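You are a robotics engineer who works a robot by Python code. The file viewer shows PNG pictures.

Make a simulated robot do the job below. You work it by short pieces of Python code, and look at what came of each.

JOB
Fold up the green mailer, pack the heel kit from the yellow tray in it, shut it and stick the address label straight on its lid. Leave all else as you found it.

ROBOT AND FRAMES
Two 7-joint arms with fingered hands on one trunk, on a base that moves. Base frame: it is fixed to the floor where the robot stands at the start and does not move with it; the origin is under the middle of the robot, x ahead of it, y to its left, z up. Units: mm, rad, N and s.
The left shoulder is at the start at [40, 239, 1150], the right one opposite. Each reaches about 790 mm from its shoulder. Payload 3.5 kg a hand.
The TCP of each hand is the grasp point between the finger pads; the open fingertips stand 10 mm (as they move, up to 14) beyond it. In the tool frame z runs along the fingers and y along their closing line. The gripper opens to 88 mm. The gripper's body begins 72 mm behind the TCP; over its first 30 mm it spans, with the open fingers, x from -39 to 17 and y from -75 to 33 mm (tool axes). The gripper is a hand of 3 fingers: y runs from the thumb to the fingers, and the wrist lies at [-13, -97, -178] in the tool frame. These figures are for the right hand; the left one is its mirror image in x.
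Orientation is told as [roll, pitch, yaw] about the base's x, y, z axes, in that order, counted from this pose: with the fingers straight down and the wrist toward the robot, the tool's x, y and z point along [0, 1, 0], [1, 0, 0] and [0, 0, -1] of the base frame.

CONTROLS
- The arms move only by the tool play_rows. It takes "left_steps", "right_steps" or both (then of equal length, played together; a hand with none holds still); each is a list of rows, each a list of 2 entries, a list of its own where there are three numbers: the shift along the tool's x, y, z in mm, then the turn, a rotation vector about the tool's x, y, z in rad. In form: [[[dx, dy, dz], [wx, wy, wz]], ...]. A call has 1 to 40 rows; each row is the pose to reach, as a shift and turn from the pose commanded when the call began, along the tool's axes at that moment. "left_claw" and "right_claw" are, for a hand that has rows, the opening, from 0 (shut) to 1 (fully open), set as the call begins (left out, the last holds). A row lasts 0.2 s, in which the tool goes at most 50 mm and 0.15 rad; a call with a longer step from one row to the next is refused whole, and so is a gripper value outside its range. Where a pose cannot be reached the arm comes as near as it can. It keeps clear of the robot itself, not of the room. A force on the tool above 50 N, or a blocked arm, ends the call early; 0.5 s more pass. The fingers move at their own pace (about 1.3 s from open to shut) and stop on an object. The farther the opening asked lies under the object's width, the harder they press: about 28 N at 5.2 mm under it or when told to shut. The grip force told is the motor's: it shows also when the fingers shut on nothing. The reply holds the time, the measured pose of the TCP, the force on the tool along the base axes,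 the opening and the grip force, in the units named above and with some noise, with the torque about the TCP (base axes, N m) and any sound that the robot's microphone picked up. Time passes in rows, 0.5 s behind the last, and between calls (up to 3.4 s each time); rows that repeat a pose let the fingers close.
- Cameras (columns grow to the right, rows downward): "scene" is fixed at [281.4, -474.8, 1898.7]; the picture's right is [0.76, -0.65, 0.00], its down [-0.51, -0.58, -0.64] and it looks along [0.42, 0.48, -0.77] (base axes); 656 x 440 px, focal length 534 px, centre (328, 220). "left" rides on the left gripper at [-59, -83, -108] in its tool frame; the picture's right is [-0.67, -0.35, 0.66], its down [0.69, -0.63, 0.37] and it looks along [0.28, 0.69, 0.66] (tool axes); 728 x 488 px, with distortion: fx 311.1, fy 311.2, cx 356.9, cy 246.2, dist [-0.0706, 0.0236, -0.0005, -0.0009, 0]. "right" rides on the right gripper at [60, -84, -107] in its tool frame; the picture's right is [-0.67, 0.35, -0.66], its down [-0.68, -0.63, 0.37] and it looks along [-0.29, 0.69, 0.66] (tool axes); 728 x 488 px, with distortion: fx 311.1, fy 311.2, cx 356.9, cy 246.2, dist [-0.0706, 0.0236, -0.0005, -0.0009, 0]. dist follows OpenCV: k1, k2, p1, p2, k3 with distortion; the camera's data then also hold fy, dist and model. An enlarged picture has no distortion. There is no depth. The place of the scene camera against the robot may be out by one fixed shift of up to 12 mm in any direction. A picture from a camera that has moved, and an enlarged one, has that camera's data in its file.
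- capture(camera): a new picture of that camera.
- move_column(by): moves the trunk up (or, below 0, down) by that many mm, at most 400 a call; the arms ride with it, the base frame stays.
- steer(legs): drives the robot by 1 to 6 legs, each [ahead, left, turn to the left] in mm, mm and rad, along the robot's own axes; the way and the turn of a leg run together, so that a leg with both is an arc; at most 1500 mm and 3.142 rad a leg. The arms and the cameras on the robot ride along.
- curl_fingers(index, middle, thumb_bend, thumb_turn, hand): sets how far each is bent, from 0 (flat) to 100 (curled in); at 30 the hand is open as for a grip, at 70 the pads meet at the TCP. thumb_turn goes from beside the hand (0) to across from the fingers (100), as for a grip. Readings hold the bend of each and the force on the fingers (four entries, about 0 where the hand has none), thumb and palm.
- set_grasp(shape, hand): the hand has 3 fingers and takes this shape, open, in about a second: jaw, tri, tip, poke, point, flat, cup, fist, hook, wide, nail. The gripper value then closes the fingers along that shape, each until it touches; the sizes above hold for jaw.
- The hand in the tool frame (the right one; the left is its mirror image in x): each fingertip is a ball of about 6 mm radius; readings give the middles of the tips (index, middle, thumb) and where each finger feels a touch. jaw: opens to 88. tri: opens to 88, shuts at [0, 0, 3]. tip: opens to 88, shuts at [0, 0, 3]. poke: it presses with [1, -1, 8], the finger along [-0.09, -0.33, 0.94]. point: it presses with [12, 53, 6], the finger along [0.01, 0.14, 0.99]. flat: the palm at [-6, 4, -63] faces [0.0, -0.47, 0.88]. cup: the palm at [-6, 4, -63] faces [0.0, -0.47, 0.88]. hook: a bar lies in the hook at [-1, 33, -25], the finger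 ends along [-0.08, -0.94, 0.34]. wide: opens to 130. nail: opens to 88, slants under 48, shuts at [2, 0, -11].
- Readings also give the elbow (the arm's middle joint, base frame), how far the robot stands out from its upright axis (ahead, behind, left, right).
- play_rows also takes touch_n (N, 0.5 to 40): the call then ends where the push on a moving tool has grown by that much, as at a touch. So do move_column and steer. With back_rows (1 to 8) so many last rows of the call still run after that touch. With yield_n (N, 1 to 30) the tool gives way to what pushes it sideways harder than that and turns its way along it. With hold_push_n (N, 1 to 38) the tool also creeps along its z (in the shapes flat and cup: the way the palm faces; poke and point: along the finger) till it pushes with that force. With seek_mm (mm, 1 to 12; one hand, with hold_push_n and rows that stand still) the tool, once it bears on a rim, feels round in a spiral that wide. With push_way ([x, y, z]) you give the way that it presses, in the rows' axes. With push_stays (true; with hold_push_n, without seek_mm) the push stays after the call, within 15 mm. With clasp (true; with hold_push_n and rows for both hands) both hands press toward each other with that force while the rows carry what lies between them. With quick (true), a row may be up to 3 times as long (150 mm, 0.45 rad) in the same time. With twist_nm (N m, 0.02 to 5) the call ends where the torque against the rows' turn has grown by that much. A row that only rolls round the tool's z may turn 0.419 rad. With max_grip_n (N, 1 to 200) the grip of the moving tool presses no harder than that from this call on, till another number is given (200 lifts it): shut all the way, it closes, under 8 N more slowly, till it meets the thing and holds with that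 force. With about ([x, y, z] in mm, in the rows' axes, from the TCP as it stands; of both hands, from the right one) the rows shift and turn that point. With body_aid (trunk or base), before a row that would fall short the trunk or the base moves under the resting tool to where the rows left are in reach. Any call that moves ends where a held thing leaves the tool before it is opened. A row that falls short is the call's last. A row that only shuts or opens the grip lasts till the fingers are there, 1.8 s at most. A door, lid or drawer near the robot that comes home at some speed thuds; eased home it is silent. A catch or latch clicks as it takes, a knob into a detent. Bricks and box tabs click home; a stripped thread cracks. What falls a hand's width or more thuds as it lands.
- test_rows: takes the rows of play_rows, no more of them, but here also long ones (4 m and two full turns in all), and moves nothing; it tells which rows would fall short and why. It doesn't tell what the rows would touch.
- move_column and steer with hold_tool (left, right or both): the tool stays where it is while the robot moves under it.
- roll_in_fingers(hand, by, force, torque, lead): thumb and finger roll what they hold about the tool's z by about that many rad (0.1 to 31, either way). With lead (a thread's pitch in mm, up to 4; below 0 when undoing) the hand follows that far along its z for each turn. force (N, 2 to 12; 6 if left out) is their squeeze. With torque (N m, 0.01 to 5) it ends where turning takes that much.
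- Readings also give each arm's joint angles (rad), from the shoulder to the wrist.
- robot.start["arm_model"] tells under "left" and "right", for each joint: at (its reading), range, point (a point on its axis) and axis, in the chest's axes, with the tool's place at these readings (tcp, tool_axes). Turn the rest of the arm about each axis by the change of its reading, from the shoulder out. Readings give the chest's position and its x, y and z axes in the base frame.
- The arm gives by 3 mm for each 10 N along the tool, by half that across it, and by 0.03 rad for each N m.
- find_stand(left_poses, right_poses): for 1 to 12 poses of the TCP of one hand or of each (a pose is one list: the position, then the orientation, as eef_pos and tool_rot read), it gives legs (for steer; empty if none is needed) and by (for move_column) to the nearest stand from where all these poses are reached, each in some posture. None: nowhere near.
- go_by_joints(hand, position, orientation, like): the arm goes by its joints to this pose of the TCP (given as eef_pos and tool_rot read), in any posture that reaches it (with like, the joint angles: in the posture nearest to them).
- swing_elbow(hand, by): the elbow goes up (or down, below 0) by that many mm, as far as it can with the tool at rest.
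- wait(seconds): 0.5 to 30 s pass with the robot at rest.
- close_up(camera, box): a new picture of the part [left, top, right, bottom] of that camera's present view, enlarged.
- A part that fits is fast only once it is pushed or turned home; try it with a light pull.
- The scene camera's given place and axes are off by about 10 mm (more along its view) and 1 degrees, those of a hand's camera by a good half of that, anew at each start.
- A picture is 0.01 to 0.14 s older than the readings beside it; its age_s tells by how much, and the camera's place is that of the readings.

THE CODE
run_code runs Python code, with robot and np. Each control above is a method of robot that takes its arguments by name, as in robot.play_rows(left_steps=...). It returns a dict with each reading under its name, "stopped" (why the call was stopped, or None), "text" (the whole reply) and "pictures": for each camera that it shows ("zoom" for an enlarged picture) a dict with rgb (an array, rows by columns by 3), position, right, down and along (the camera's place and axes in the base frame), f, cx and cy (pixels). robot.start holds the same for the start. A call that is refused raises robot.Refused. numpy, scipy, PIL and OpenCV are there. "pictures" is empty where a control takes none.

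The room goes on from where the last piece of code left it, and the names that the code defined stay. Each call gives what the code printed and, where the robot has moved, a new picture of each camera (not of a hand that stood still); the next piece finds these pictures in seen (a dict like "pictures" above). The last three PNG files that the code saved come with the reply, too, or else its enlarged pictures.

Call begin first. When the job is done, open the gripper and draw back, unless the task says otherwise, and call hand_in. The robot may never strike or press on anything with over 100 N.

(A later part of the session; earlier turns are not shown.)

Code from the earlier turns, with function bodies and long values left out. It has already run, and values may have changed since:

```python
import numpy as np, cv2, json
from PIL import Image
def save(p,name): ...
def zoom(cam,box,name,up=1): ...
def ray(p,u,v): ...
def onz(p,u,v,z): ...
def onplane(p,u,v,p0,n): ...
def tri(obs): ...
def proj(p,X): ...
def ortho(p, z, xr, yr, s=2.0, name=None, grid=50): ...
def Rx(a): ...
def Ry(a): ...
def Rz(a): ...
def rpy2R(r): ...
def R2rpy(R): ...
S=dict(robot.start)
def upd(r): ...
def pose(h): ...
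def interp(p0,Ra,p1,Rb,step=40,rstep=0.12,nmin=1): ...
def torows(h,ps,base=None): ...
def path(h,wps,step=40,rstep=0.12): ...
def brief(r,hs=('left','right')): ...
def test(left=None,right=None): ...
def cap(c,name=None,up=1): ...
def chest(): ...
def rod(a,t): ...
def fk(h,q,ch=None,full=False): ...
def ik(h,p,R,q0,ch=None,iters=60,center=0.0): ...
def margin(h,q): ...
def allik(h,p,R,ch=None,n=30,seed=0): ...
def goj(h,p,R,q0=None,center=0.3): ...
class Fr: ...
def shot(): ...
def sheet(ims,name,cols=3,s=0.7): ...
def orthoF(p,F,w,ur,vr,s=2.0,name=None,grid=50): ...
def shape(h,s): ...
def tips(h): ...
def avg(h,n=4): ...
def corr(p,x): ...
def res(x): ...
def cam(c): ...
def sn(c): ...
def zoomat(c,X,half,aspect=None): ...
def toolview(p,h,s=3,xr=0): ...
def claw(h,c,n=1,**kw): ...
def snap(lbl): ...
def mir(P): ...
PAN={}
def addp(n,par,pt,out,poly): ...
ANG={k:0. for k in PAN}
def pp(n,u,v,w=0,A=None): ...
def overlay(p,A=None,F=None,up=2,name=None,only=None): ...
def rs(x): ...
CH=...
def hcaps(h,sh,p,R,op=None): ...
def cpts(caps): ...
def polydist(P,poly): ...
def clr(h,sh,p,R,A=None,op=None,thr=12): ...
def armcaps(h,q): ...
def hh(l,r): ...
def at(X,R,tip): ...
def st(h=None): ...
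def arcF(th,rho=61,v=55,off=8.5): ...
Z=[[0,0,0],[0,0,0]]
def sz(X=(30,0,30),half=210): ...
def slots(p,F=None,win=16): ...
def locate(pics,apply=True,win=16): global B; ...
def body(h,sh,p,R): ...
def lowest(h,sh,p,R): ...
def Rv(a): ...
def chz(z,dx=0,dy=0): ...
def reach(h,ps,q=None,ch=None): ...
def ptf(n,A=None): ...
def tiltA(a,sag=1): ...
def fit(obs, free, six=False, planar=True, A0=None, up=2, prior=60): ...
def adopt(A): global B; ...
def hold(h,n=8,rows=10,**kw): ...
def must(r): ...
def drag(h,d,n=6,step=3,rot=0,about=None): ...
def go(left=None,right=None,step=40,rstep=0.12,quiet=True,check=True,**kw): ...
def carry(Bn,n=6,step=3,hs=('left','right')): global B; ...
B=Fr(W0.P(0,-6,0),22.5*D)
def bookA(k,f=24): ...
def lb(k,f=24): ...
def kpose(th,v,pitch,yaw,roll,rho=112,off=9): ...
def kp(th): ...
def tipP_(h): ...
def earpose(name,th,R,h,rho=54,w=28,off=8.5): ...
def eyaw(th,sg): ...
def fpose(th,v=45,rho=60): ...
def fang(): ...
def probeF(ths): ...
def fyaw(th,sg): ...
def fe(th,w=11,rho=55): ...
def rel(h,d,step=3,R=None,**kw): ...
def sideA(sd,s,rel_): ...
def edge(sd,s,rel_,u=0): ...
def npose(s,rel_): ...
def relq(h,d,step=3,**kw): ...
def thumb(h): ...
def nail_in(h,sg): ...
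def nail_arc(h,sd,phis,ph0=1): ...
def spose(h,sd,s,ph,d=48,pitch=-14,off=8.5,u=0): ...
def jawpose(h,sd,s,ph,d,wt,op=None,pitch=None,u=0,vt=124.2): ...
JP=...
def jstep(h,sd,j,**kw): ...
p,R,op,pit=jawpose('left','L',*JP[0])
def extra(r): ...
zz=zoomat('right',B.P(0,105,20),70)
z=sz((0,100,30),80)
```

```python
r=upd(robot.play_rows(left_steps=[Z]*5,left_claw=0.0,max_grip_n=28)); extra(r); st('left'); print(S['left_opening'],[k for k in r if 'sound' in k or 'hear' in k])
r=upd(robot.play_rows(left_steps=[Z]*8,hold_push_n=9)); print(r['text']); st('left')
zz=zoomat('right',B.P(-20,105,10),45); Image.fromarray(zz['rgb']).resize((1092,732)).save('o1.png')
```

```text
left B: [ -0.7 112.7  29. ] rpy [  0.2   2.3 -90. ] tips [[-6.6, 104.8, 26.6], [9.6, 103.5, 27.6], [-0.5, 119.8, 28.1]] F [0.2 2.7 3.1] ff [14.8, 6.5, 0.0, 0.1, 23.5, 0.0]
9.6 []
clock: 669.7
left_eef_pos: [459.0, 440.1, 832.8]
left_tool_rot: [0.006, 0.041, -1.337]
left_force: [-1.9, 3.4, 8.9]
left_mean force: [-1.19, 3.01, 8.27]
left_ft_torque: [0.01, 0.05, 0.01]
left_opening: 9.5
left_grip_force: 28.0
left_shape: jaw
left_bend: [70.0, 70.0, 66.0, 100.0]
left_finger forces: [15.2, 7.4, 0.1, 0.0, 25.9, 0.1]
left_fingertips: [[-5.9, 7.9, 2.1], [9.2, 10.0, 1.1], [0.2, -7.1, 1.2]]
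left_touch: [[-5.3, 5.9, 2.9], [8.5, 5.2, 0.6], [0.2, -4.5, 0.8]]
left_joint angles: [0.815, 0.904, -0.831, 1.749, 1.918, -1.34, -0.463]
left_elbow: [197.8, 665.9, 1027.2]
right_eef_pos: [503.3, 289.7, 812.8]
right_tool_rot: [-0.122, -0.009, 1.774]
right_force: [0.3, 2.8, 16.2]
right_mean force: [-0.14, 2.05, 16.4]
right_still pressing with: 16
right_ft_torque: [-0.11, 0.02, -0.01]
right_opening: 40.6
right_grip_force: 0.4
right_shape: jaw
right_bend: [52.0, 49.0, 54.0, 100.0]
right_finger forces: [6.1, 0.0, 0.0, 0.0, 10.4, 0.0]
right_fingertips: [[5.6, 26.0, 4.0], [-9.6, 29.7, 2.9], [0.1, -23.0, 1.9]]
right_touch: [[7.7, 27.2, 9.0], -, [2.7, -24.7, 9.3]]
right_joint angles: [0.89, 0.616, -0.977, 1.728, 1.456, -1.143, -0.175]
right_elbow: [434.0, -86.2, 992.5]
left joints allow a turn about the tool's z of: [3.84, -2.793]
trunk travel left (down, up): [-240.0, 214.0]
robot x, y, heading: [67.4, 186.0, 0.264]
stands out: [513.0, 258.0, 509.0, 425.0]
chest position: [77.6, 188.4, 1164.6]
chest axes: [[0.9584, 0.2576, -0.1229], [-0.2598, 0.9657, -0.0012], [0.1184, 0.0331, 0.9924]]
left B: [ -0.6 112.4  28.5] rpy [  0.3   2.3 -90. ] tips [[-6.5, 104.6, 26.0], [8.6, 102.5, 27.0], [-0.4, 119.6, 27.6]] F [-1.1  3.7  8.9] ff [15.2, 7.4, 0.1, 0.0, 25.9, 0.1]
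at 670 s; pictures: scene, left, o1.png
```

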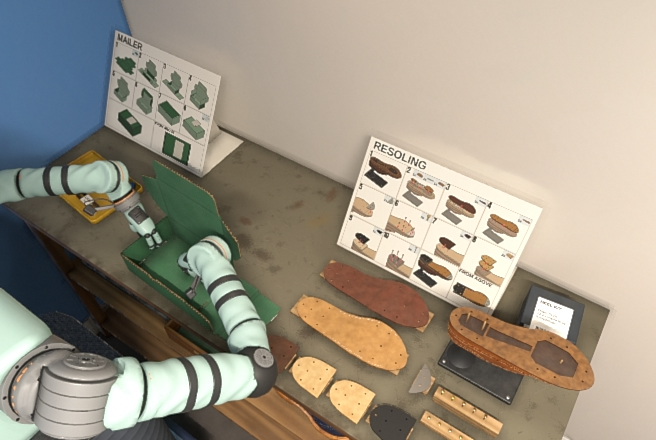

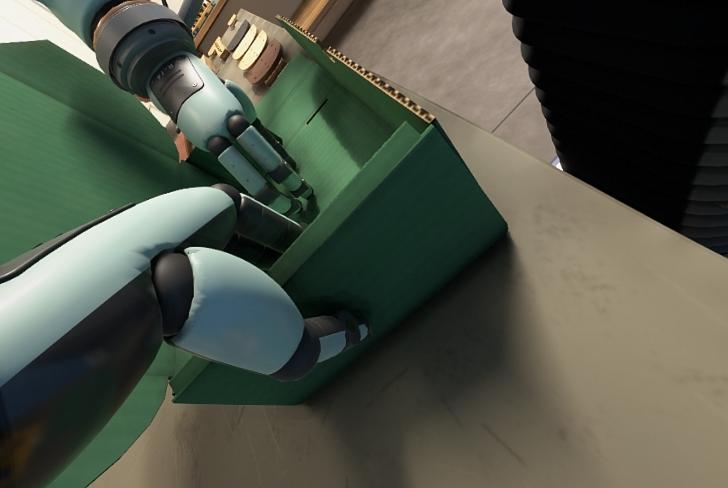

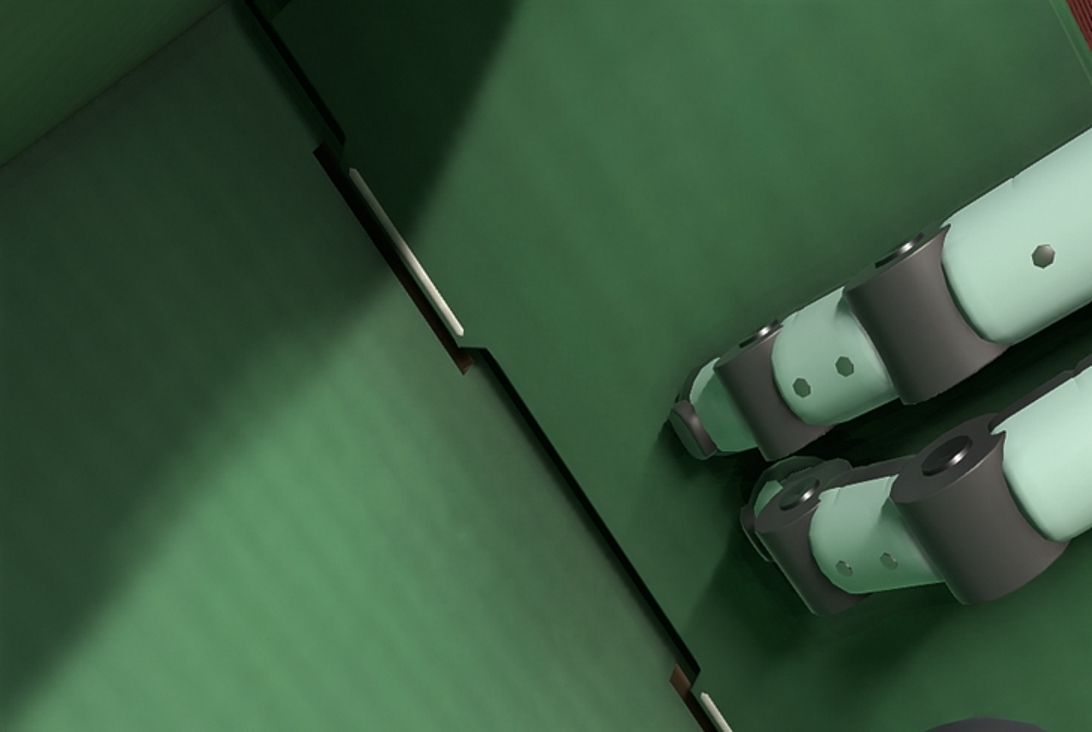

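```python
import inspect
print({k:(v['poly'][:,:2].tolist(), {a:b for a,b in v.items() if a!='poly'}) for k,v in PAN.items()})
ANG.update(SL=90,TL=90,IL=90)
st()
overlay(cam('right'),name='a.png'); overlay(cam('left'),name='b.png'); Image.fromarray(sz()['rgb']).save('c.png')
```

```text
{'base': ([[-74.0, -115.5], [74.0, -115.5], [74.0, 115.5], [-74.0, 115.5]], {'par': None, 'pt': array([0., 0., 0.]), 'ax': array([ 0., -1.,  0.])}), 'F': ([[-74.0, -112.5], [-147.0, -112.5], [-147.0, -10.0], [-137.0, 0.0], [-147.0, 10.0], [-147.0, 112.5], [-74.0, 112.5]], {'par': 'base', 'pt': array([-74.,   0.,   0.]), 'ax': array([ 0.,  1., -0.])}), 'K': ([[74.0, -112.5], [146.5, -112.5], [146.5, 112.5], [74.0, 112.5]], {'par': 'base', 'pt': array([74.,  0.,  0.]), 'ax': array([ 0., -1.,  0.])}), 'lid': ([[146.5, -104.5], [290.5, -104.5], [290.5, 104.5], [146.5, 104.5]], {'par': 'K', 'pt': array([146.5,   0. ,   0. ]), 'ax': array([ 0., -1.,  0.])}), 'tuck': ([[290.5, -100.0], [338.0, -100.0], [352.0, -94.0], [358.5, -80.0], [358.5, 80.0], [352.0, 94.0], [338.0, 100.0], [290.5, 100.0]], {'par': 'lid', 'pt': array([290.5,   0. ,   0. ]), 'ax': array([ 0., -1.,  0.])}), 'eFL': ([[-77.5, 112.5], [-77.5, 178.0], [-81.0, 182.0], [-129.0, 182.0], [-141.5, 157.0], [-145.0, 112.5]], {'par': 'F', 'pt': array([  0. , 112.5,   0. ]), 'ax': array([1., 0., 0.])}), 'eKL': ([[77.5, 112.5], [77.5, 178.0], [81.0, 182.0], [129.0, 182.0], [141.5, 157.0], [144.5, 112.5]], {'par': 'K', 'pt': array([  0. , 112.5,   0. ]), 'ax': array([1., 0., 0.])}), 'SL': ([[-75.5, 115.5], [-75.5, 188.5], [75.5, 188.5], [75.5, 115.5]], {'par': 'base', 'pt': array([  0. , 115.5,   0. ]), 'ax': array([1., 0., 0.])}), 'TL': ([[-71.5, 188.5], [-71.5, 195.0], [71.5, 195.0], [71.5, 188.5]], {'par': 'SL', 'pt': array([  0. , 188.5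,   0. ]), 'ax': array([1., 0., 0.])}), 'IL': ([[-71.0, 195.0], [-68.5, 266.5], [-50.0, 266.5], [-50.0, 269.5], [-28.0, 269.5], [-28.0, 266.5], [28.0, 266.5], [28.0, 269.5], [50.0, 269.5], [50.0, 266.5], [68.5, 266.5], [71.0, 195.0]], {'par': 'TL', 'pt': array([  0., 195.,   0.]), 'ax': array([1., 0., 0.])}), 'dL': ([[149.0, 104.5], [152.0, 120.0], [165.0, 137.0], [185.0, 153.0], [210.0, 168.0], [262.0, 168.0], [284.0, 104.5]], {'par': 'lid', 'pt': array([  0. , 104.5,   0. ]), 'ax': array([1., 0., 0.])}), 'eFR': ([[-77.5, -112.5], [-77.5, -178.0], [-81.0, -182.0], [-129.0, -182.0], [-141.5, -157.0], [-145.0, -112.5]], {'par': 'F', 'pt': array([   0. , -112.5,    0. ]), 'ax': array([-1.,  0.,  0.])}), 'eKR': ([[77.5, -112.5], [77.5, -178.0], [81.0, -182.0], [129.0, -182.0], [141.5, -157.0], [144.5, -112.5]], {'par': 'K', 'pt': array([   0. , -112.5,    0. ]), 'ax': array([-1.,  0.,  0.])}), 'SR': ([[-75.5, -115.5], [-75.5, -188.5], [75.5, -188.5], [75.5, -115.5]], {'par': 'base', 'pt': array([   0. , -115.5,    0. ]), 'ax': array([-1.,  0.,  0.])}), 'TR': ([[-71.5, -188.5], [-71.5, -195.0], [71.5, -195.0], [71.5, -188.5]], {'par': 'SR', 'pt': array([   0. , -188.5,    0. ]), 'ax': array([-1.,  0.,  0.])}), 'IR': ([[-71.0, -195.0], [-68.5, -266.5], [-50.0, -266.5], [-50.0, -269.5], [-28.0, -269.5], [-28.0, -266.5], [28.0, -266.5], [28.0, -269.5], [50.0, -269.5], [50.0, -266.5], [68.5, -266.5], [71.0, -195.0]], {'par': 'TR', 'pt': array([   0., -195.,    0.]), 'ax': array([-1.,  0.,  0.])}), 'dR': ([[149.0, -104.5], [152.0, -120.0], [165.0, -137.0], [185.0, -153.0], [210.0, -168.0], [262.0, -168.0], [284.0, -104.5]], {'par': 'lid', 'pt': array([   0. , -104.5,    0. ]), 'ax': array([-1.,  0.,  0.])})}
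left B: [ -0.6 112.4  28.5] rpy [  0.3   2.3 -90. ] tips [[-6.5, 104.6, 26.0], [8.6, 102.5, 27.0], [-0.4, 119.6, 27.6]] F [-1.1  3.7  8.9] ff [15.2, 7.4, 0.1, 0.0, 25.9, 0.1]
right B: [  7.7 -44.1   8.5] rpy [-7.  -0.5 88.3] tips [[3.4, -18.0, 4.1], [18.5, -14.7, 7.1], [7.1, -67.1, 6.4]] F [ 0.9  2.7 16.2] ff [6.1, 0.0, 0.0, 0.0, 10.4, 0.0]
at 670 s; pictures: a.png, b.png, c.png
```

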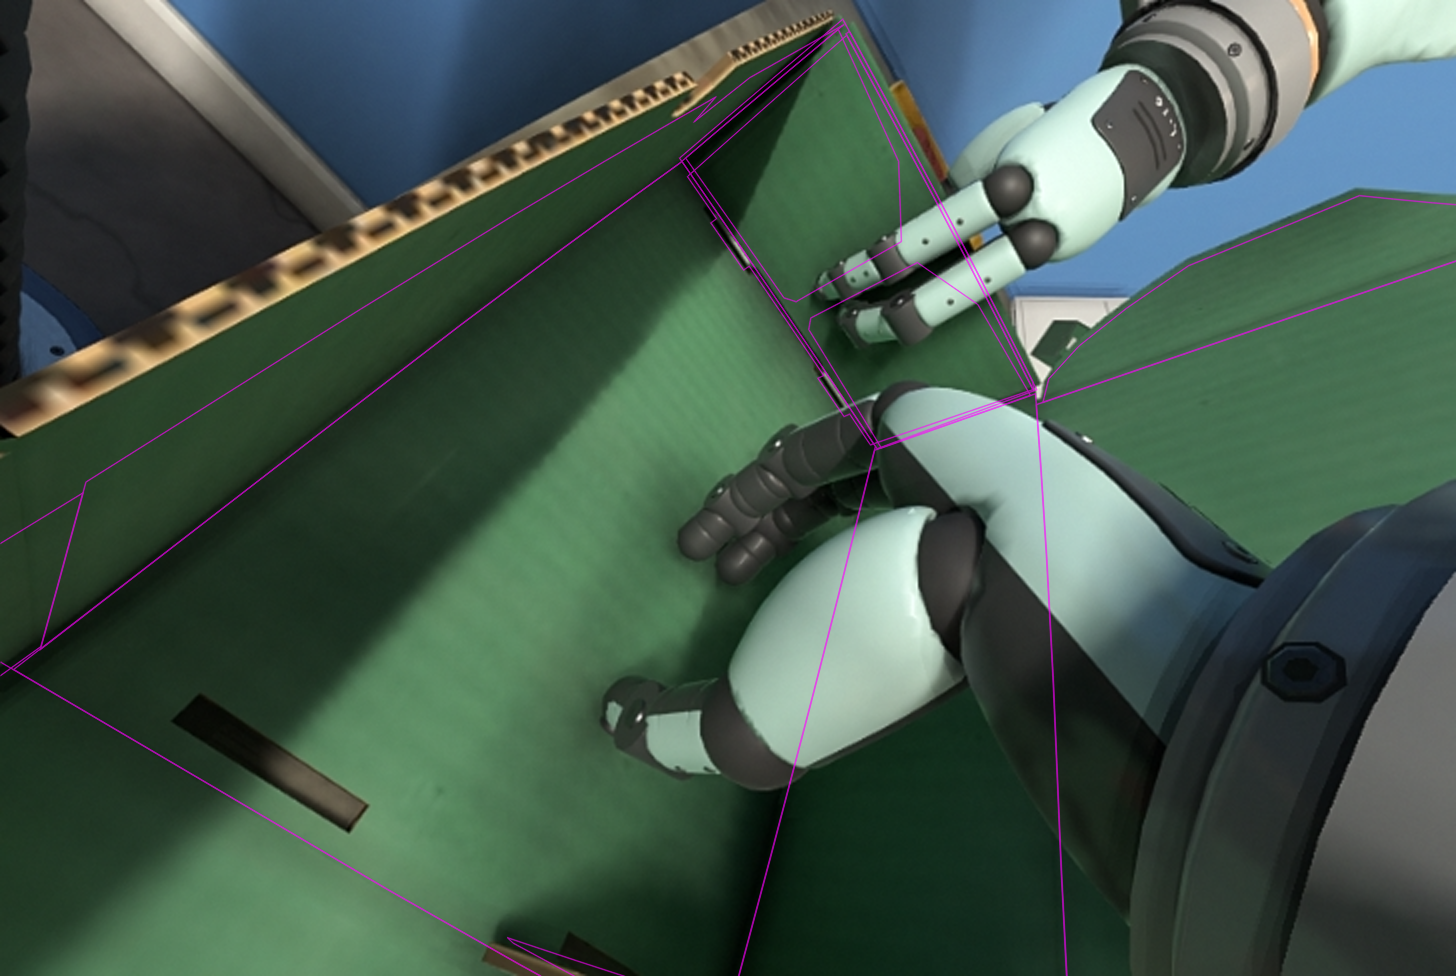

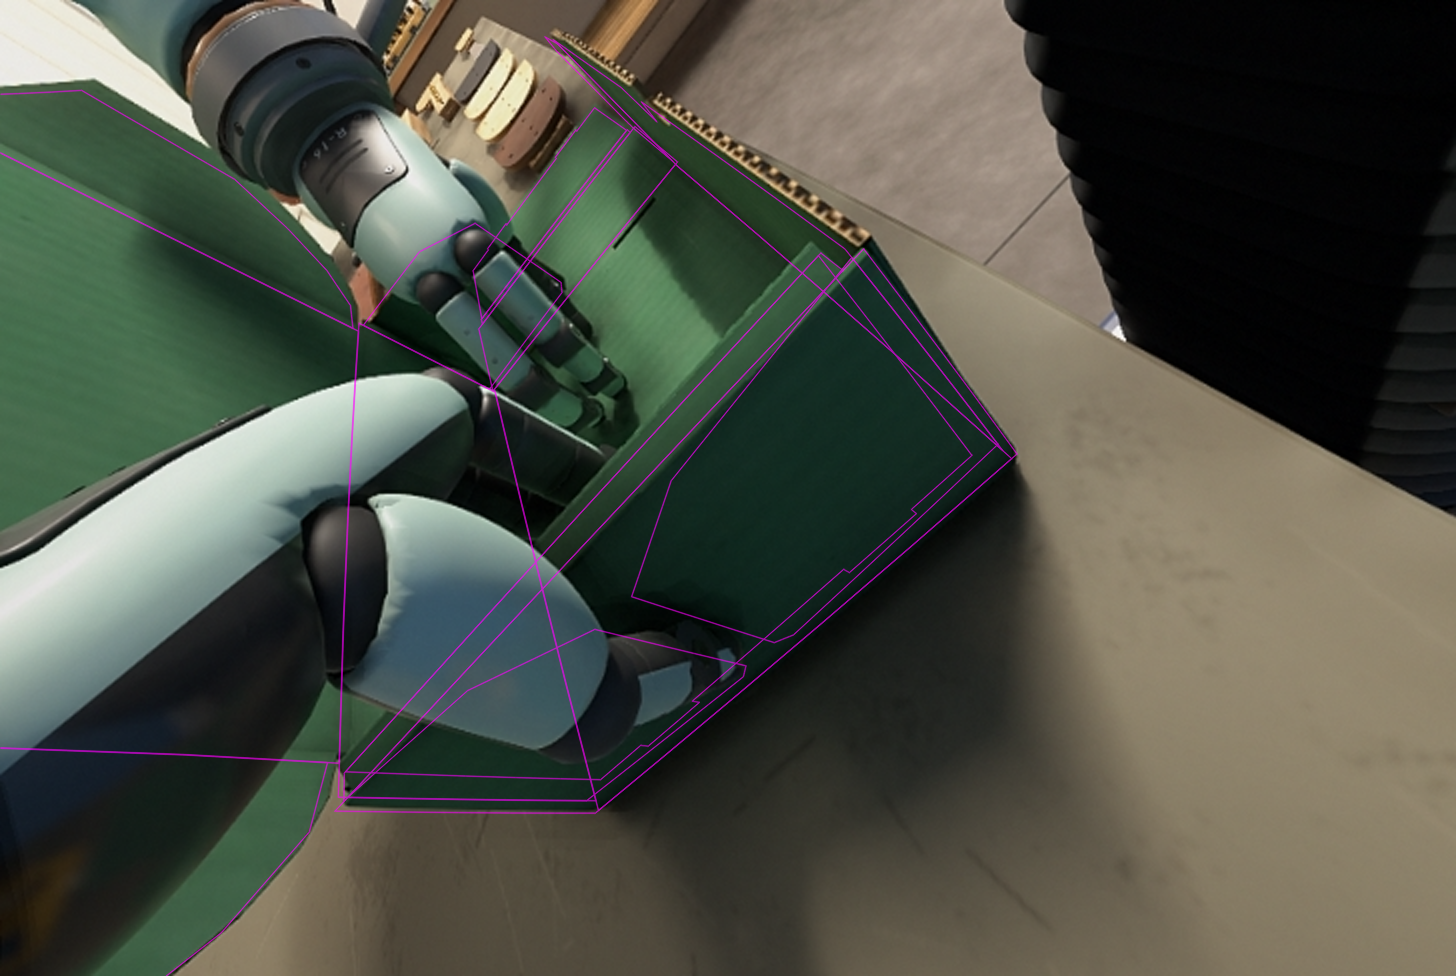

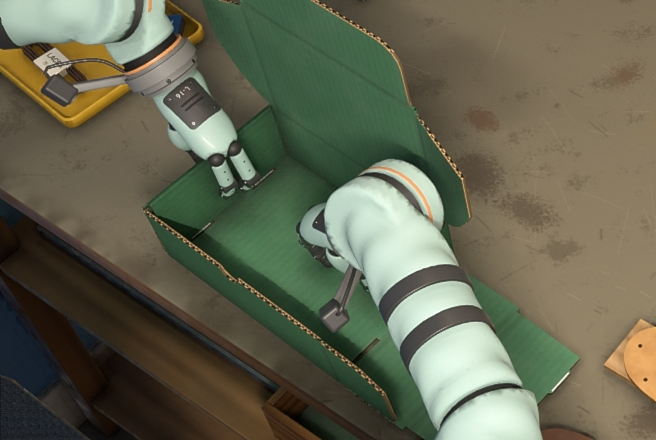

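```python
z0=zoomat('right',B.P(0,109,3),50)
r=claw('left',0.3,n=4); extra(r); st('left')
z1=zoomat('right',B.P(0,109,3),50)
Image.fromarray(np.vstack([z0['rgb'],z1['rgb']])).save('a.png')
```

```text
left B: [ -1.6 112.9  29. ] rpy [  0.1   2.3 -90.1] tips [[-7.3, 91.5, 24.3], [7.0, 90.5, 23.5], [-1.2, 132.7, 27.6]] F [ 0.3 -1.8 -0.4] ff [0.3, 0.7, 0.0, 0.0, 0.0, 0.1]
at 673 s; pictures: scene, left, a.png
```

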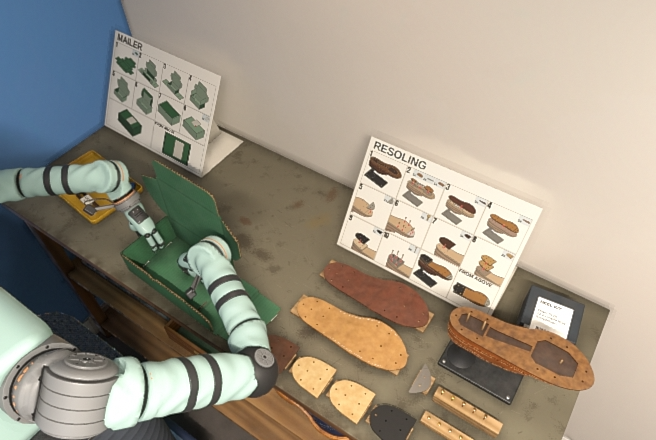

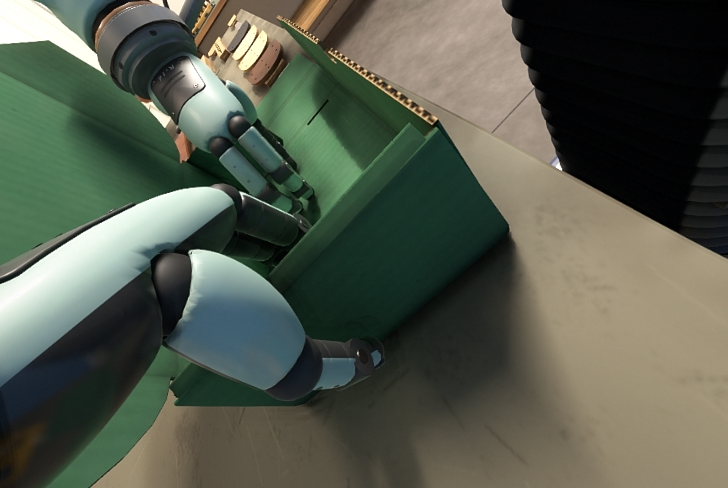

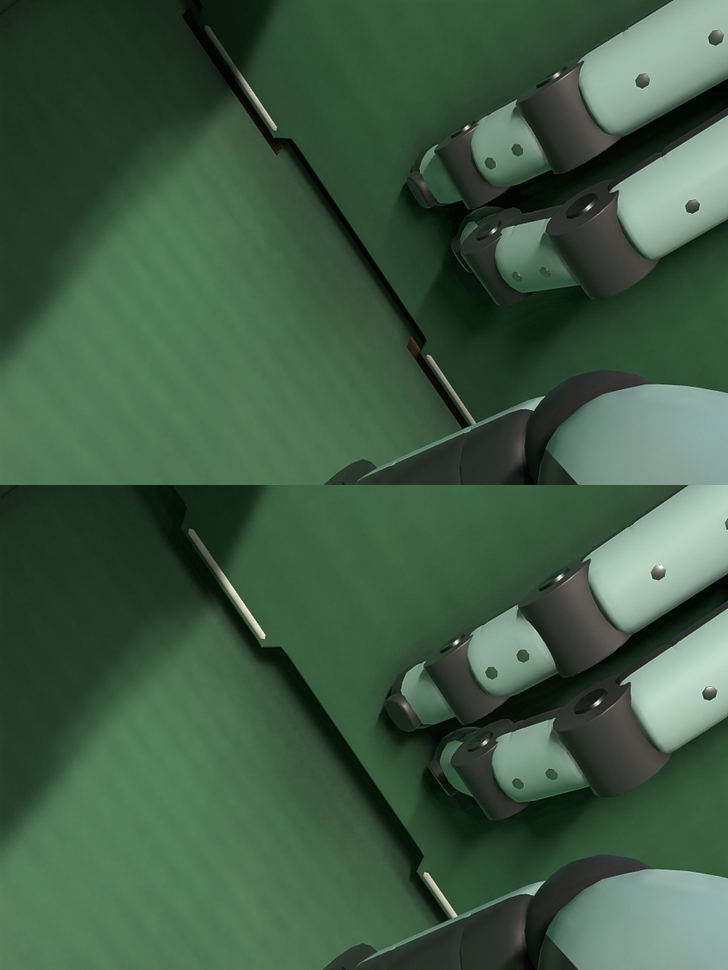

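```python
z=robot.close_up(camera='scene',box=[100,40,226,124])['pictures']['zoom']['rgb']; Image.fromarray(cv2.resize(z,None,fx=2,fy=2,interpolation=cv2.INTER_CUBIC)).save('a.png')
import os; print(os.listdir('.'))
```

```text
['o3.png', 'now.json', '.link', '.new', 'a.png', '.mark', 'c.png', 's.png', '.shown', 'z3.png', 'z1.png', 'o1.png', 'printed.txt', 'o2.png', 'pics', 'z2.png', 'b.png']
at 673 s; pictures: a.png
```

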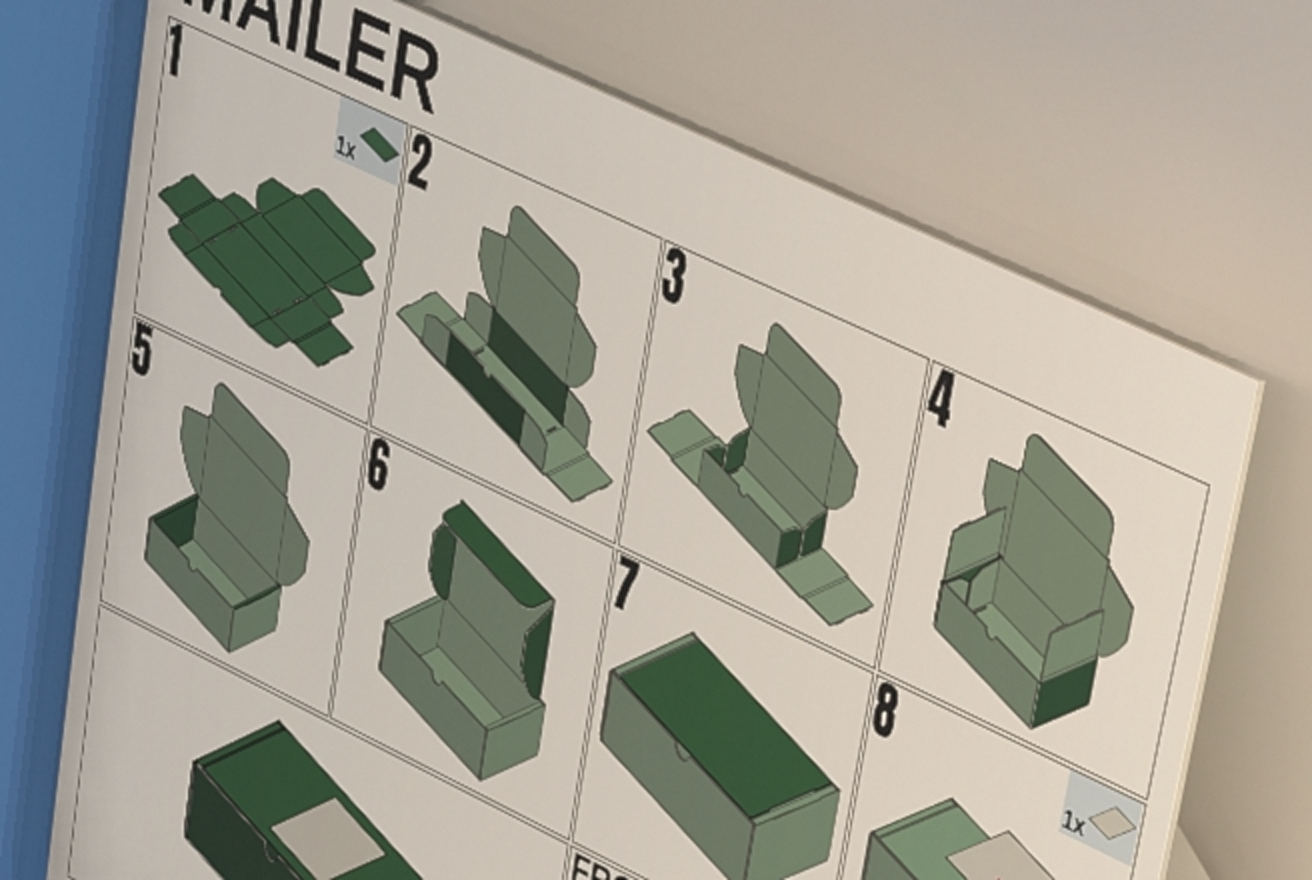

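```python
r=claw('left',0,n=8,max_grip_n=6); extra(r); st('left')
def snd(r):
    ex=[l for l in r['text'].split('\n') if not any(l.startswith(k) for k in ('left_','right_','clock','trunk travel','robot x','stands out','chest ')) and 'joints allow' not in l]
    return ' | '.join(ex)
for i in range(8):
    r=relq('left',[0,0,-2.5],2.5)
    f=np.array(S['left_force'])@B.Q
    print(B.inv(pose('left')[0]),f,S['left_finger forces'],S['left_opening'],snd(r))
    if f[2]>12 or B.inv(tips('left'))[:2,2].min()<8: break
st()
Image.fromarray(zoomat('right',B.P(0,109,30),80)['rgb']).save('a.png')
```

```text
left B: [  0.1 114.5  28.5] rpy [  0.    2.2 -90. ] tips [[-5.1, 98.7, 24.2], [10.4, 97.7, 25.3], [-0.2, 121.9, 26.9]] F [-0.7  3.  -0.1] ff [0.9, 0.4, 0.1, 0.1, 5.1, 0.1]
[  0.2 115.4  24.5] [-0.1  5.2  3.5] [0.8, 0.3, 0.0, 0.0, 5.6, 0.0] 13.0 
[ -1.4 114.8  20.6] [0.7 4.7 3.3] [0.8, 0.4, 0.0, 0.1, 5.3, 0.0] 13.0 
[ -0.8 114.2  18.5] [-0.2  5.9  3.8] [0.6, 0.4, 0.0, 0.0, 5.7, 0.1] 12.9 
[ -0.6 114.6  17.5] [-0.8  4.7  3.3] [0.8, 0.4, 0.1, 0.1, 5.6, 0.1] 12.8 
[ -0.3 113.8  14.6] [0.9 5.2 4. ] [0.9, 0.3, 0.0, 0.1, 5.5, 0.1] 12.8 
[ -0.3 115.5  11.2] [0.  4.5 3.9] [0.9, 0.2, 0.1, 0.1, 5.2, 0.0] 12.8 
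left B: [ -0.3 115.5  11.2] rpy [  0.1   2.4 -90.1] tips [[-5.5, 99.7, 6.8], [10.1, 99.1, 7.6], [0.6, 121.1, 9.4]] F [0.  4.5 3.9] ff [0.9, 0.2, 0.1, 0.1, 5.2, 0.0]
right B: [  7.7 -43.9   8.5] rpy [-7.  -0.5 88.3] tips [[3.5, -17.8, 4.1], [18.5, -14.5, 7.1], [7.2, -66.9, 6.4]] F [-0.8  1.4 17.1] ff [6.4, 0.1, 0.0, 0.0, 10.6, 0.0]
at 680 s; pictures: scene, left, a.png
```

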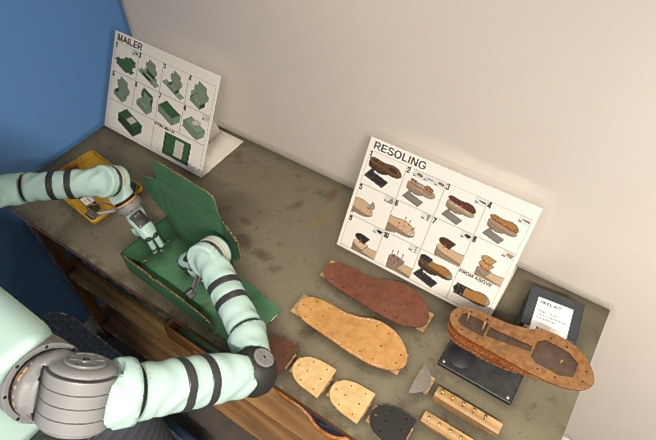

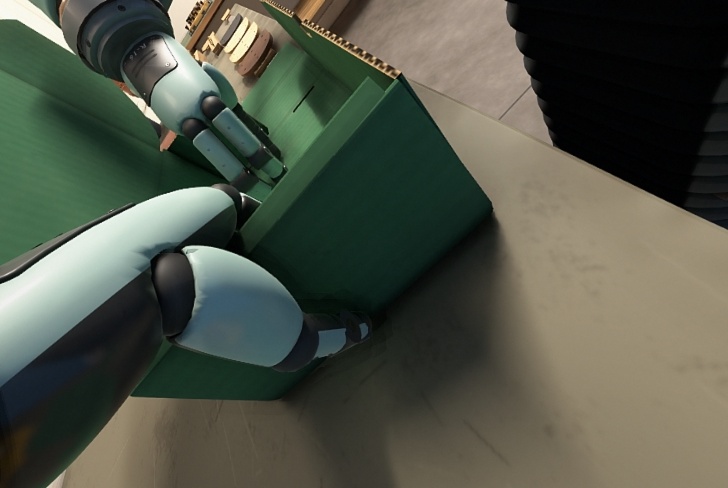

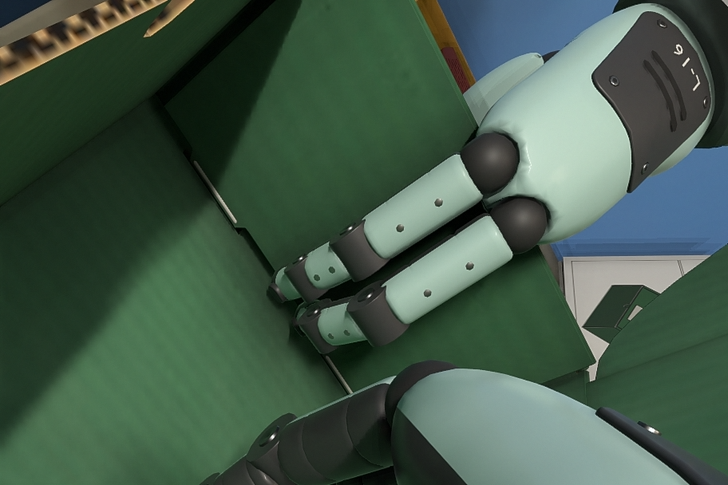

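```python
r=relq('left',[0,1.0,1.0],1); 
r=claw('left',0,n=6,max_grip_n=16); print(snd(r)); st('left'); print(S['left_opening'])
z0=zoomat('right',B.P(-20,109,3),50)
r=claw('left',0,n=6,max_grip_n=30); print(snd(r)); st('left'); print(S['left_opening'])
z1=zoomat('right',B.P(-20,109,3),50)
Image.fromarray(np.vstack([z0['rgb'],z1['rgb']])).save('a.png')
```

```text
left B: [ -0.8 116.5  10.6] rpy [  0.2   2.5 -90. ] tips [[-5.9, 103.7, 8.3], [7.7, 103.3, 8.1], [-0.6, 120.3, 8.9]] F [0.6 5.6 1.5] ff [5.5, 2.6, 0.1, 0.1, 14.5, 0.1]
9.7

left B: [ -1.1 116.2  10.6] rpy [  0.1   2.5 -90. ] tips [[-4.9, 104.5, 7.8], [8.1, 104.7, 8.1], [-0.9, 120.0, 8.9]] F [-0.3  5.4  0.6] ff [13.3, 6.6, 0.0, 0.0, 26.0, 0.1]
8.5
at 683 s; pictures: scene, left, a.png
```

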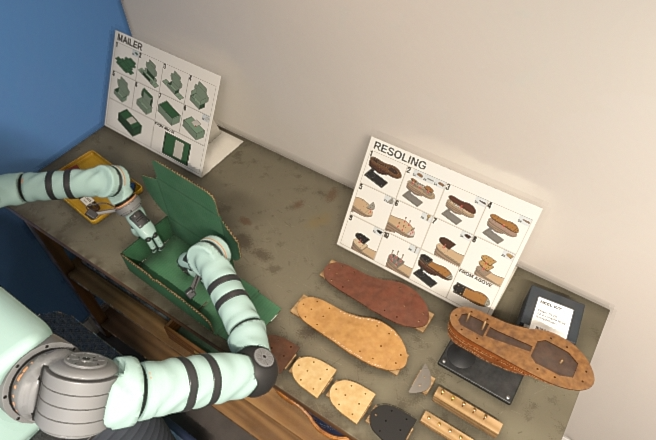

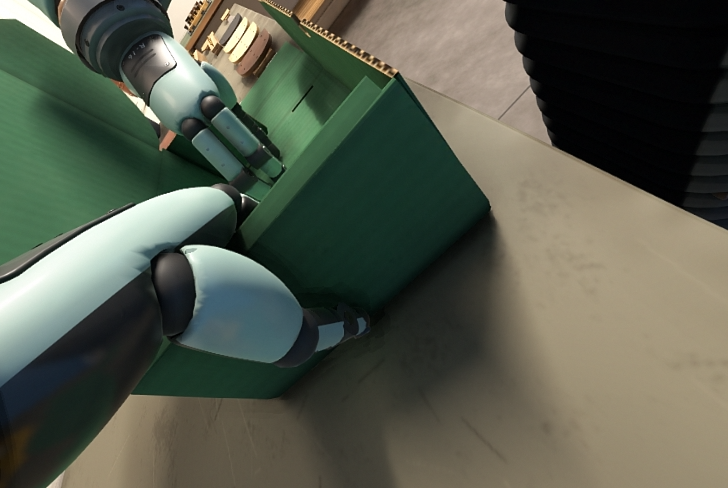

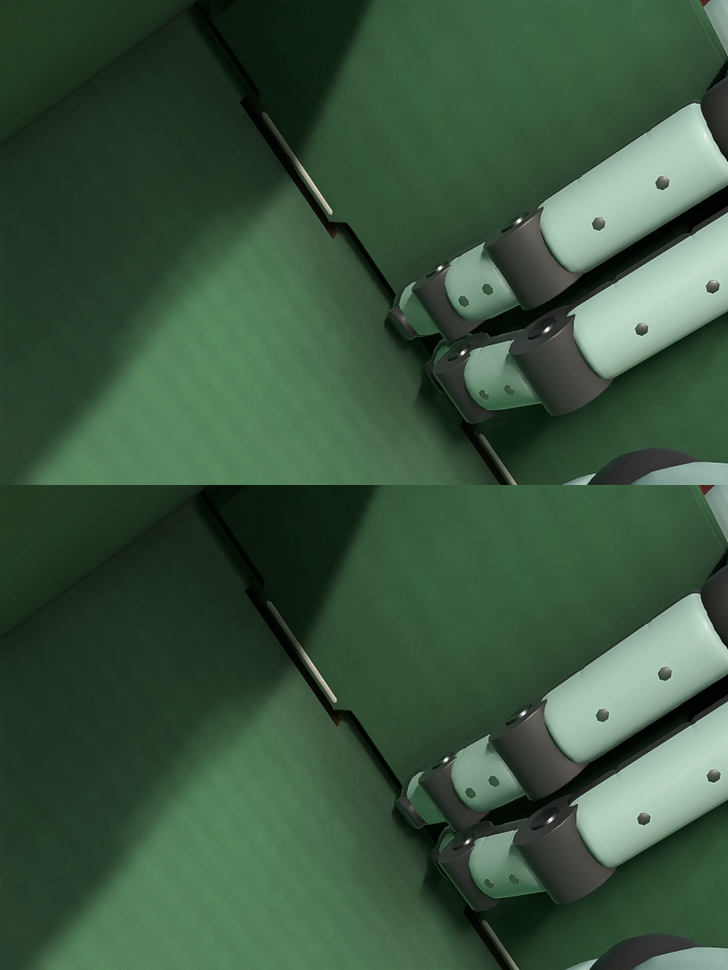

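```python
r=claw('left',0,n=3,max_grip_n=14)
for i in range(6):
    r=relq('left',[0,0,-1.5],1.5)
    f=np.array(S['left_force'])@B.Q
    print(B.inv(pose('left')[0]),f,S['left_finger forces'],S['left_opening'],snd(r))
    if f[2]>15 or snd(r): break
st('left'); print([l for l in r['text'].split('\n') if l.startswith('left_')])
Image.fromarray(zoomat('right',B.P(-20,109,35),70)['rgb']).save('a.png')
```

```text
[ -0.5 115.6  10.4] [-0.2  6.5  4.2] [5.2, 3.1, 0.0, 0.0, 13.9, 0.0] 7.8 
[ -0.2 115.9  10.6] [0.2 5.  7.3] [5.4, 3.4, 0.0, 0.0, 13.9, 0.0] 7.4 
[ -0.2 115.9  10.2] [-0.2  6.7 10.1] [5.3, 3.6, 0.0, 0.0, 15.5, 0.0] 8.1 
[ -0.7 116.8  10.3] [-0.7  8.  14.2] [5.3, 3.7, 0.1, 0.0, 16.3, 0.0] 8.2 
[ -0.8 116.7   9.8] [-1.1  7.6 14. ] [5.6, 3.6, 0.1, 0.1, 16.6, 0.0] 8.1 
[  0.3 115.4   7.7] [-1.2  7.7 15.5] [7.3, 3.1, 0.1, 0.0, 16.9, 0.1] 8.6 
left B: [  0.3 115.4   7.7] rpy [  0.2   2.1 -90. ] tips [[-5.3, 104.9, 4.9], [10.4, 103.7, 5.3], [0.4, 120.9, 5.9]] F [-1.2  7.7 15.5] ff [7.3, 3.1, 0.1, 0.0, 16.9, 0.1]
['left_eef_pos: [459.2, 443.2, 812.0]', 'left_tool_rot: [0.004, 0.037, -1.337]', 'left_force: [-2.9, 7.2, 15.5]', 'left_ft_torque: [-0.01, 0.01, -0.03]', 'left_opening: 8.6', 'left_grip_force: 14.5', 'left_shape: jaw', 'left_bend: [67.0, 65.0, 71.0, 100.0]', 'left_finger forces: [7.3, 3.1, 0.1, 0.0, 16.9, 0.1]', 'left_fingertips: [[-5.6, 10.6, 2.4], [10.1, 11.8, 2.0], [0.1, -5.4, 2.0]]', 'left_touch: [[-4.6, 8.3, 3.6], [9.4, 8.1, 1.8], [1.1, -1.5, 2.0]]', 'left_joint angles: [0.787, 0.878, -0.836, 1.705, 1.89, -1.318, -0.517]', 'left_elbow: [193.4, 662.3, 1018.3]']
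at 687 s; pictures: scene, a.png
```

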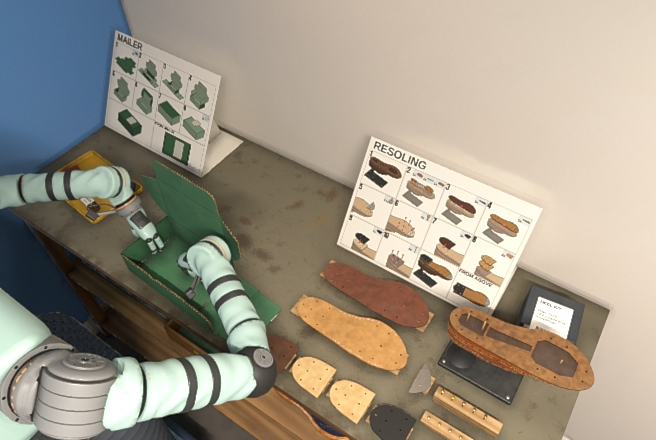

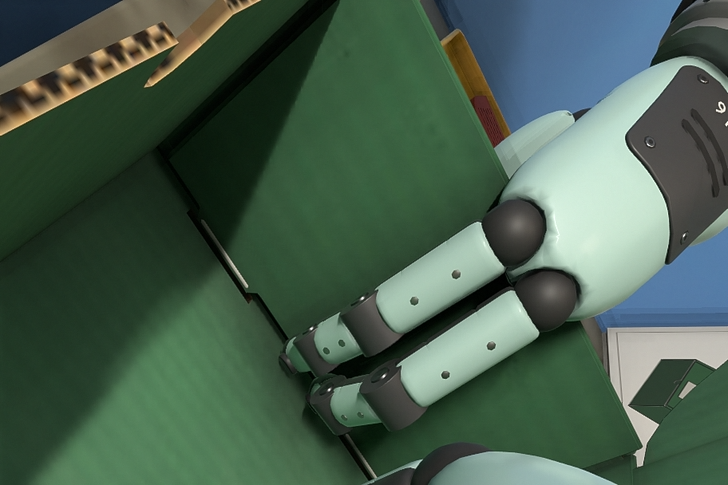

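```python
for i in range(4):
    r=relq('left',[0,0,-1.2],1.5)
    f=np.array(S['left_force'])@B.Q
    print(B.inv(pose('left')[0]),f,S['left_finger forces'],S['left_opening'],S['left_touch'],snd(r))
    if f[2]>23 or snd(r): break
st('left')
Image.fromarray(zoomat('right',B.P(-35,109,3),30)['rgb']).save('a.png')
Image.fromarray(zoomat('left',B.P(-30,112,70),50)['rgb']).save('b.png')
```

```text
[  1.  116.    7.9] [-3.   5.7 19.3] [11.6, 2.6, 0.1, 0.0, 17.5, 0.0] 8.9 [[-6.5, 8.9, 4.2], [8.2, 7.9, 3.3], [0.1, -2.4, 1.6]] 
[  1.  115.9   7.7] [-2.9  6.9 20.2] [13.3, 3.1, 0.0, 0.0, 17.5, 0.1] 9.4 [[-5.9, 9.1, 4.2], [8.1, 7.8, 3.1], [0.3, -2.8, 2.5]] 
[ -0.6 115.2   7.3] [-1.8  6.6 22.1] [14.9, 3.1, 0.0, 0.0, 17.7, 0.1] 9.7 [[-5.3, 9.6, 4.8], [8.7, 8.2, 3.5], [-0.1, -2.6, 1.9]] 
[ -0.6 115.    7.1] [-0.8  3.3 25. ] [16.7, 4.1, 0.1, 0.0, 17.3, 0.0] 9.8 [[-5.9, 9.1, 5.1], [8.1, 8.7, 4.3], [-0.1, -1.7, 2.7]] 
left B: [ -0.6 115.    7.1] rpy [  0.6   2.1 -89.8] tips [[-4.7, 104.5, 6.1], [8.0, 103.8, 4.6], [-0.0, 121.2, 5.2]] F [-0.8  3.3 25. ] ff [16.7, 4.1, 0.1, 0.0, 17.3, 0.0]
at 689 s; pictures: scene, a.png, b.png
```

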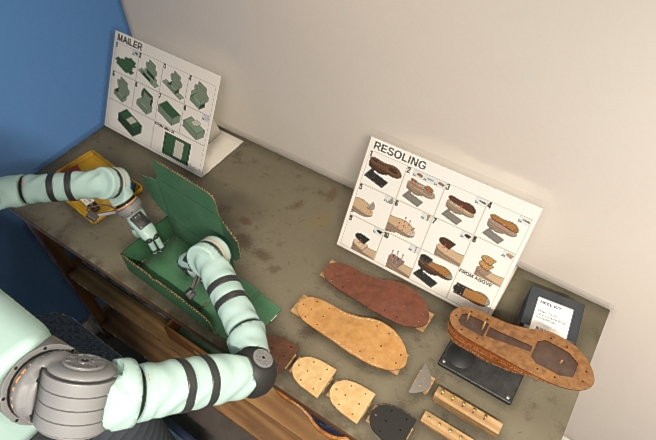

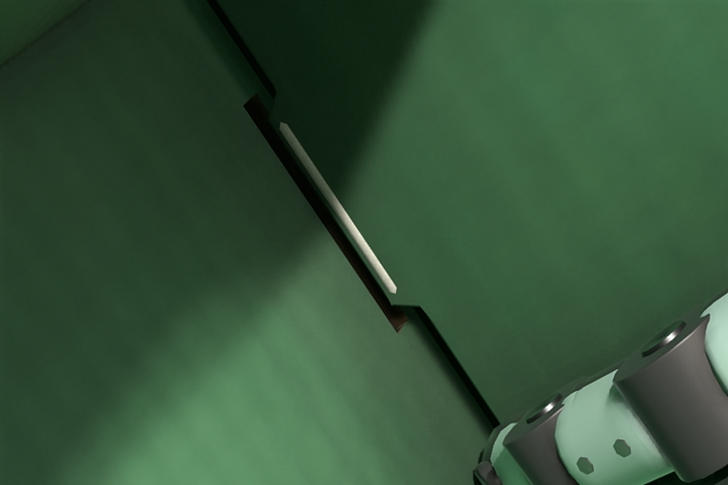

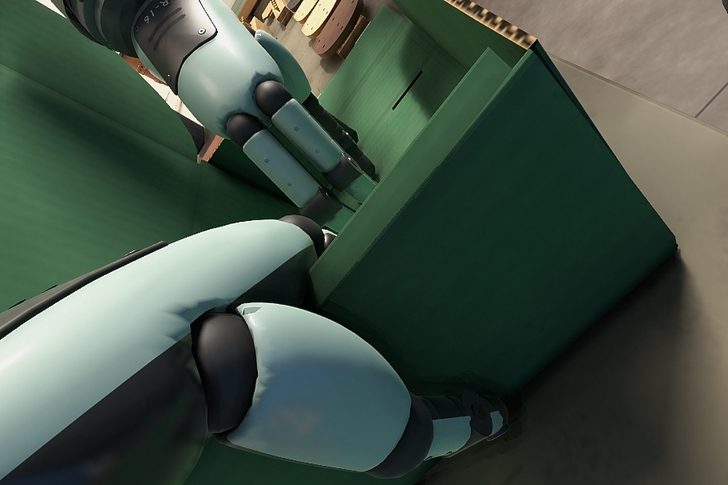

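```python
r=relq('left',[0,0,5],2.5); st('left')
print(CH.keys())
Lc=hcaps('left','jaw',*pose('left'),op=0.1)
for u in(-40,-50):
  for yaw in (87,70,55):
    for pit in (0,-12,12):
        R=B.R(0,pit,yaw); p=at((u,110,76),R,[1,-1,8])
        q,ep,er=ik('right',p,R,np.array(S['right_joint angles']))
        sh='poke' if 'poke' in CH else 'shut'
        print(u,yaw,pit,'dir',(R@[-0.09,-0.33,0.94])@B.Q,hh(Lc,hcaps('right',sh,p,R)),clr('right',sh,p,R,thr=8),body('right',sh,p,R),round(ep,1),q.round(2))
```

```text
left B: [ -0.6 115.4   7.5] rpy [  0.3   2.4 -89.9] tips [[-4.4, 104.6, 5.3], [9.4, 103.7, 5.5], [0.0, 121.6, 5.7]] F [-0.7  3.8 12.5] ff [9.7, 3.2, 0.0, 0.1, 14.3, 0.0]
dict_keys(['jaw', 'shut', 'poke', 'point', 'flat', 'nail', 'hook'])
-40 87 0 dir [ 0.1 -0.3 -0.9] ('palm', 'm0', 4.3) {'eFL': ('i2', 5.5), 'SL': ('i2', 1.6), 'TL': ('i2', -0.5), 'IL': ('i2', 2.3)} ('cam', 154) 0.0 [ 1.2  0.2 -1.   1.6  1.5 -1.3  0.2]
-40 87 -12 dir [ 0.1 -0.1 -1. ] ('palm', 'm0', 7.9) {'eFL': ('i2', 6.2), 'SL': ('i2', 2.5), 'TL': ('i2', 0.0), 'IL': ('i2', 2.2)} ('cam', 152) 0.0 [ 1.   0.3 -1.   1.6  1.4 -1.1  0.1]
-40 87 12 dir [ 0.1 -0.5 -0.9] ('flange', 'palm', -4.8) {'eFL': ('i2', 4.6), 'SL': ('i2', 0.5), 'TL': ('i2', -1.2), 'IL': ('i2', 2.3)} ('cam', 156) 0.0 [ 1.3  0.2 -1.1  1.4  1.6 -1.5  0.4]
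-40 70 0 dir [-0.  -0.3 -0.9] ('palm', 'm0', -1.4) {'eFL': ('i2', 5.5), 'SL': ('i2', 1.5), 'TL': ('i2', -0.5), 'IL': ('i2', 2.4)} ('cam', 132) 0.0 [ 1.1  0.2 -1.1  1.7  1.2 -1.4  0.7]
-40 70 -12 dir [ 0.  -0.2 -1. ] ('palm', 'm0', 5.1) {'eFL': ('i2', 6.2), 'SL': ('i2', 2.4), 'TL': ('i2', 0.0), 'IL': ('i2', 2.3)} ('cam', 123) 0.0 [ 1.   0.3 -1.   1.8  1.  -1.2  0.6]
-40 70 12 dir [-0.1 -0.5 -0.9] ('flange', 'palm', -10.7) {'eFL': ('i2', 4.7), 'SL': ('i2', 0.5), 'TL': ('i2', -1.2), 'IL': ('i2', 2.4)} ('cam', 142) 0.0 [ 1.3  0.2 -1.1  1.5  1.4 -1.6  0.7]
-40 55 0 dir [-0.1 -0.3 -0.9] ('palm', 'm0', -3.5) {'eFL': ('i2', 5.6), 'SL': ('i2', 1.6), 'TL': ('i2', -0.5), 'IL': ('i2', 2.3)} ('cam', 119) 0.0 [ 1.1  0.2 -1.   1.7  1.1 -1.6  1. ]
-40 55 -12 dir [ 0.  -0.2 -1. ] ('palm', 'm0', 4.6) {'eFL': ('i2', 6.2), 'SL': ('i2', 2.4), 'TL': ('i2', 0.0), 'IL': ('i2', 2.3)} ('cam', 104) 0.0 [ 0.9  0.2 -1.   1.8  0.8 -1.4  0.9]
-40 55 12 dir [-0.2 -0.5 -0.9] ('palm', 'm0', -11.3) {'eFL': ('i2', 4.8), 'SL': ('i2', 0.6), 'TL': ('i2', -1.2), 'IL': ('i2', 2.2)} ('cam', 136) 0.0 [ 1.2  0.1 -1.1  1.5  1.4 -1.7  1.1]
-50 87 0 dir [ 0.1 -0.3 -0.9] ('flange', 'palm', 12.8) {'eFL': ('i2', 4.6), 'SL': ('i2', 1.6), 'TL': ('i2', -0.5), 'IL': ('i2', 2.3)} ('cam', 144) 0.0 [ 1.2  0.2 -1.1  1.6  1.5 -1.3  0.3]
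-50 87 -12 dir [ 0.1 -0.1 -1. ] ('palm', 'm0', 16.7) {'eFL': ('i2', 5.3), 'SL': ('i2', 2.5), 'TL': ('i2', 0.0), 'IL': ('i2', 2.2)} ('cam', 142) 0.0 [ 1.   0.3 -1.   1.7  1.4 -1.1  0.1]
-50 87 12 dir [ 0.1 -0.5 -0.9] ('flange', 'palm', 4.3) {'eFL': ('i2', 3.8), 'SL': ('i2', 0.5), 'TL': ('i2', -1.2), 'IL': ('i2', 2.3)} ('cam', 146) 0.0 [ 1.3  0.2 -1.1  1.5  1.6 -1.5  0.4]
-50 70 0 dir [-0.  -0.3 -0.9] ('palm', 'm0', 7.5) {'eFL': ('i2', 4.7), 'SL': ('i2', 1.5), 'TL': ('i2', -0.5), 'IL': ('i2', 2.4)} ('cam', 122) 0.0 [ 1.1  0.2 -1.1  1.7  1.2 -1.4  0.7]
-50 70 -12 dir [ 0.  -0.2 -1. ] ('palm', 'm0', 13.0) {'eFL': ('i2', 5.3), 'SL': ('i2', 2.4), 'TL': ('i2', 0.0), 'IL': ('i2', 2.3)} ('cam', 113) 0.0 [ 1.   0.3 -1.   1.8  1.  -1.2  0.6]
-50 70 12 dir [-0.1 -0.5 -0.9] ('flange', 'palm', -2.9) {'eFL': ('i2', 3.9), 'SL': ('i2', 0.5), 'TL': ('i2', -1.2), 'IL': ('i2', 2.4)} ('cam', 132) 0.0 [ 1.3  0.2 -1.1  1.5  1.4 -1.6  0.8]
-50 55 0 dir [-0.1 -0.3 -0.9] ('palm', 'm0', 4.2) {'eFL': ('i2', 4.8), 'SL': ('i2', 1.6), 'TL': ('i2', -0.5), 'IL': ('i2', 2.3)} ('cam', 109) 0.0 [ 1.1  0.2 -1.   1.7  1.1 -1.6  1.1]
-50 55 -12 dir [ 0.  -0.2 -1. ] ('palm', 'm0', 11.6) {'eFL': ('i2', 5.4), 'SL': ('i2', 2.4), 'TL': ('i2', 0.0), 'IL': ('i2', 2.3)} ('cam', 94) 0.0 [ 0.9  0.2 -1.   1.9  0.8 -1.4  0.9]
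-50 55 12 dir [-0.2 -0.5 -0.9] ('flange', 'palm', -3.8) {'eFL': ('i2', 4.0), 'SL': ('i2', 0.6), 'TL': ('i2', -1.2), 'IL': ('i2', 2.2)} ('cam', 126) 0.0 [ 1.2  0.1 -1.1  1.6  1.4 -1.7  1.1]
at 689 s; pictures: scene
```

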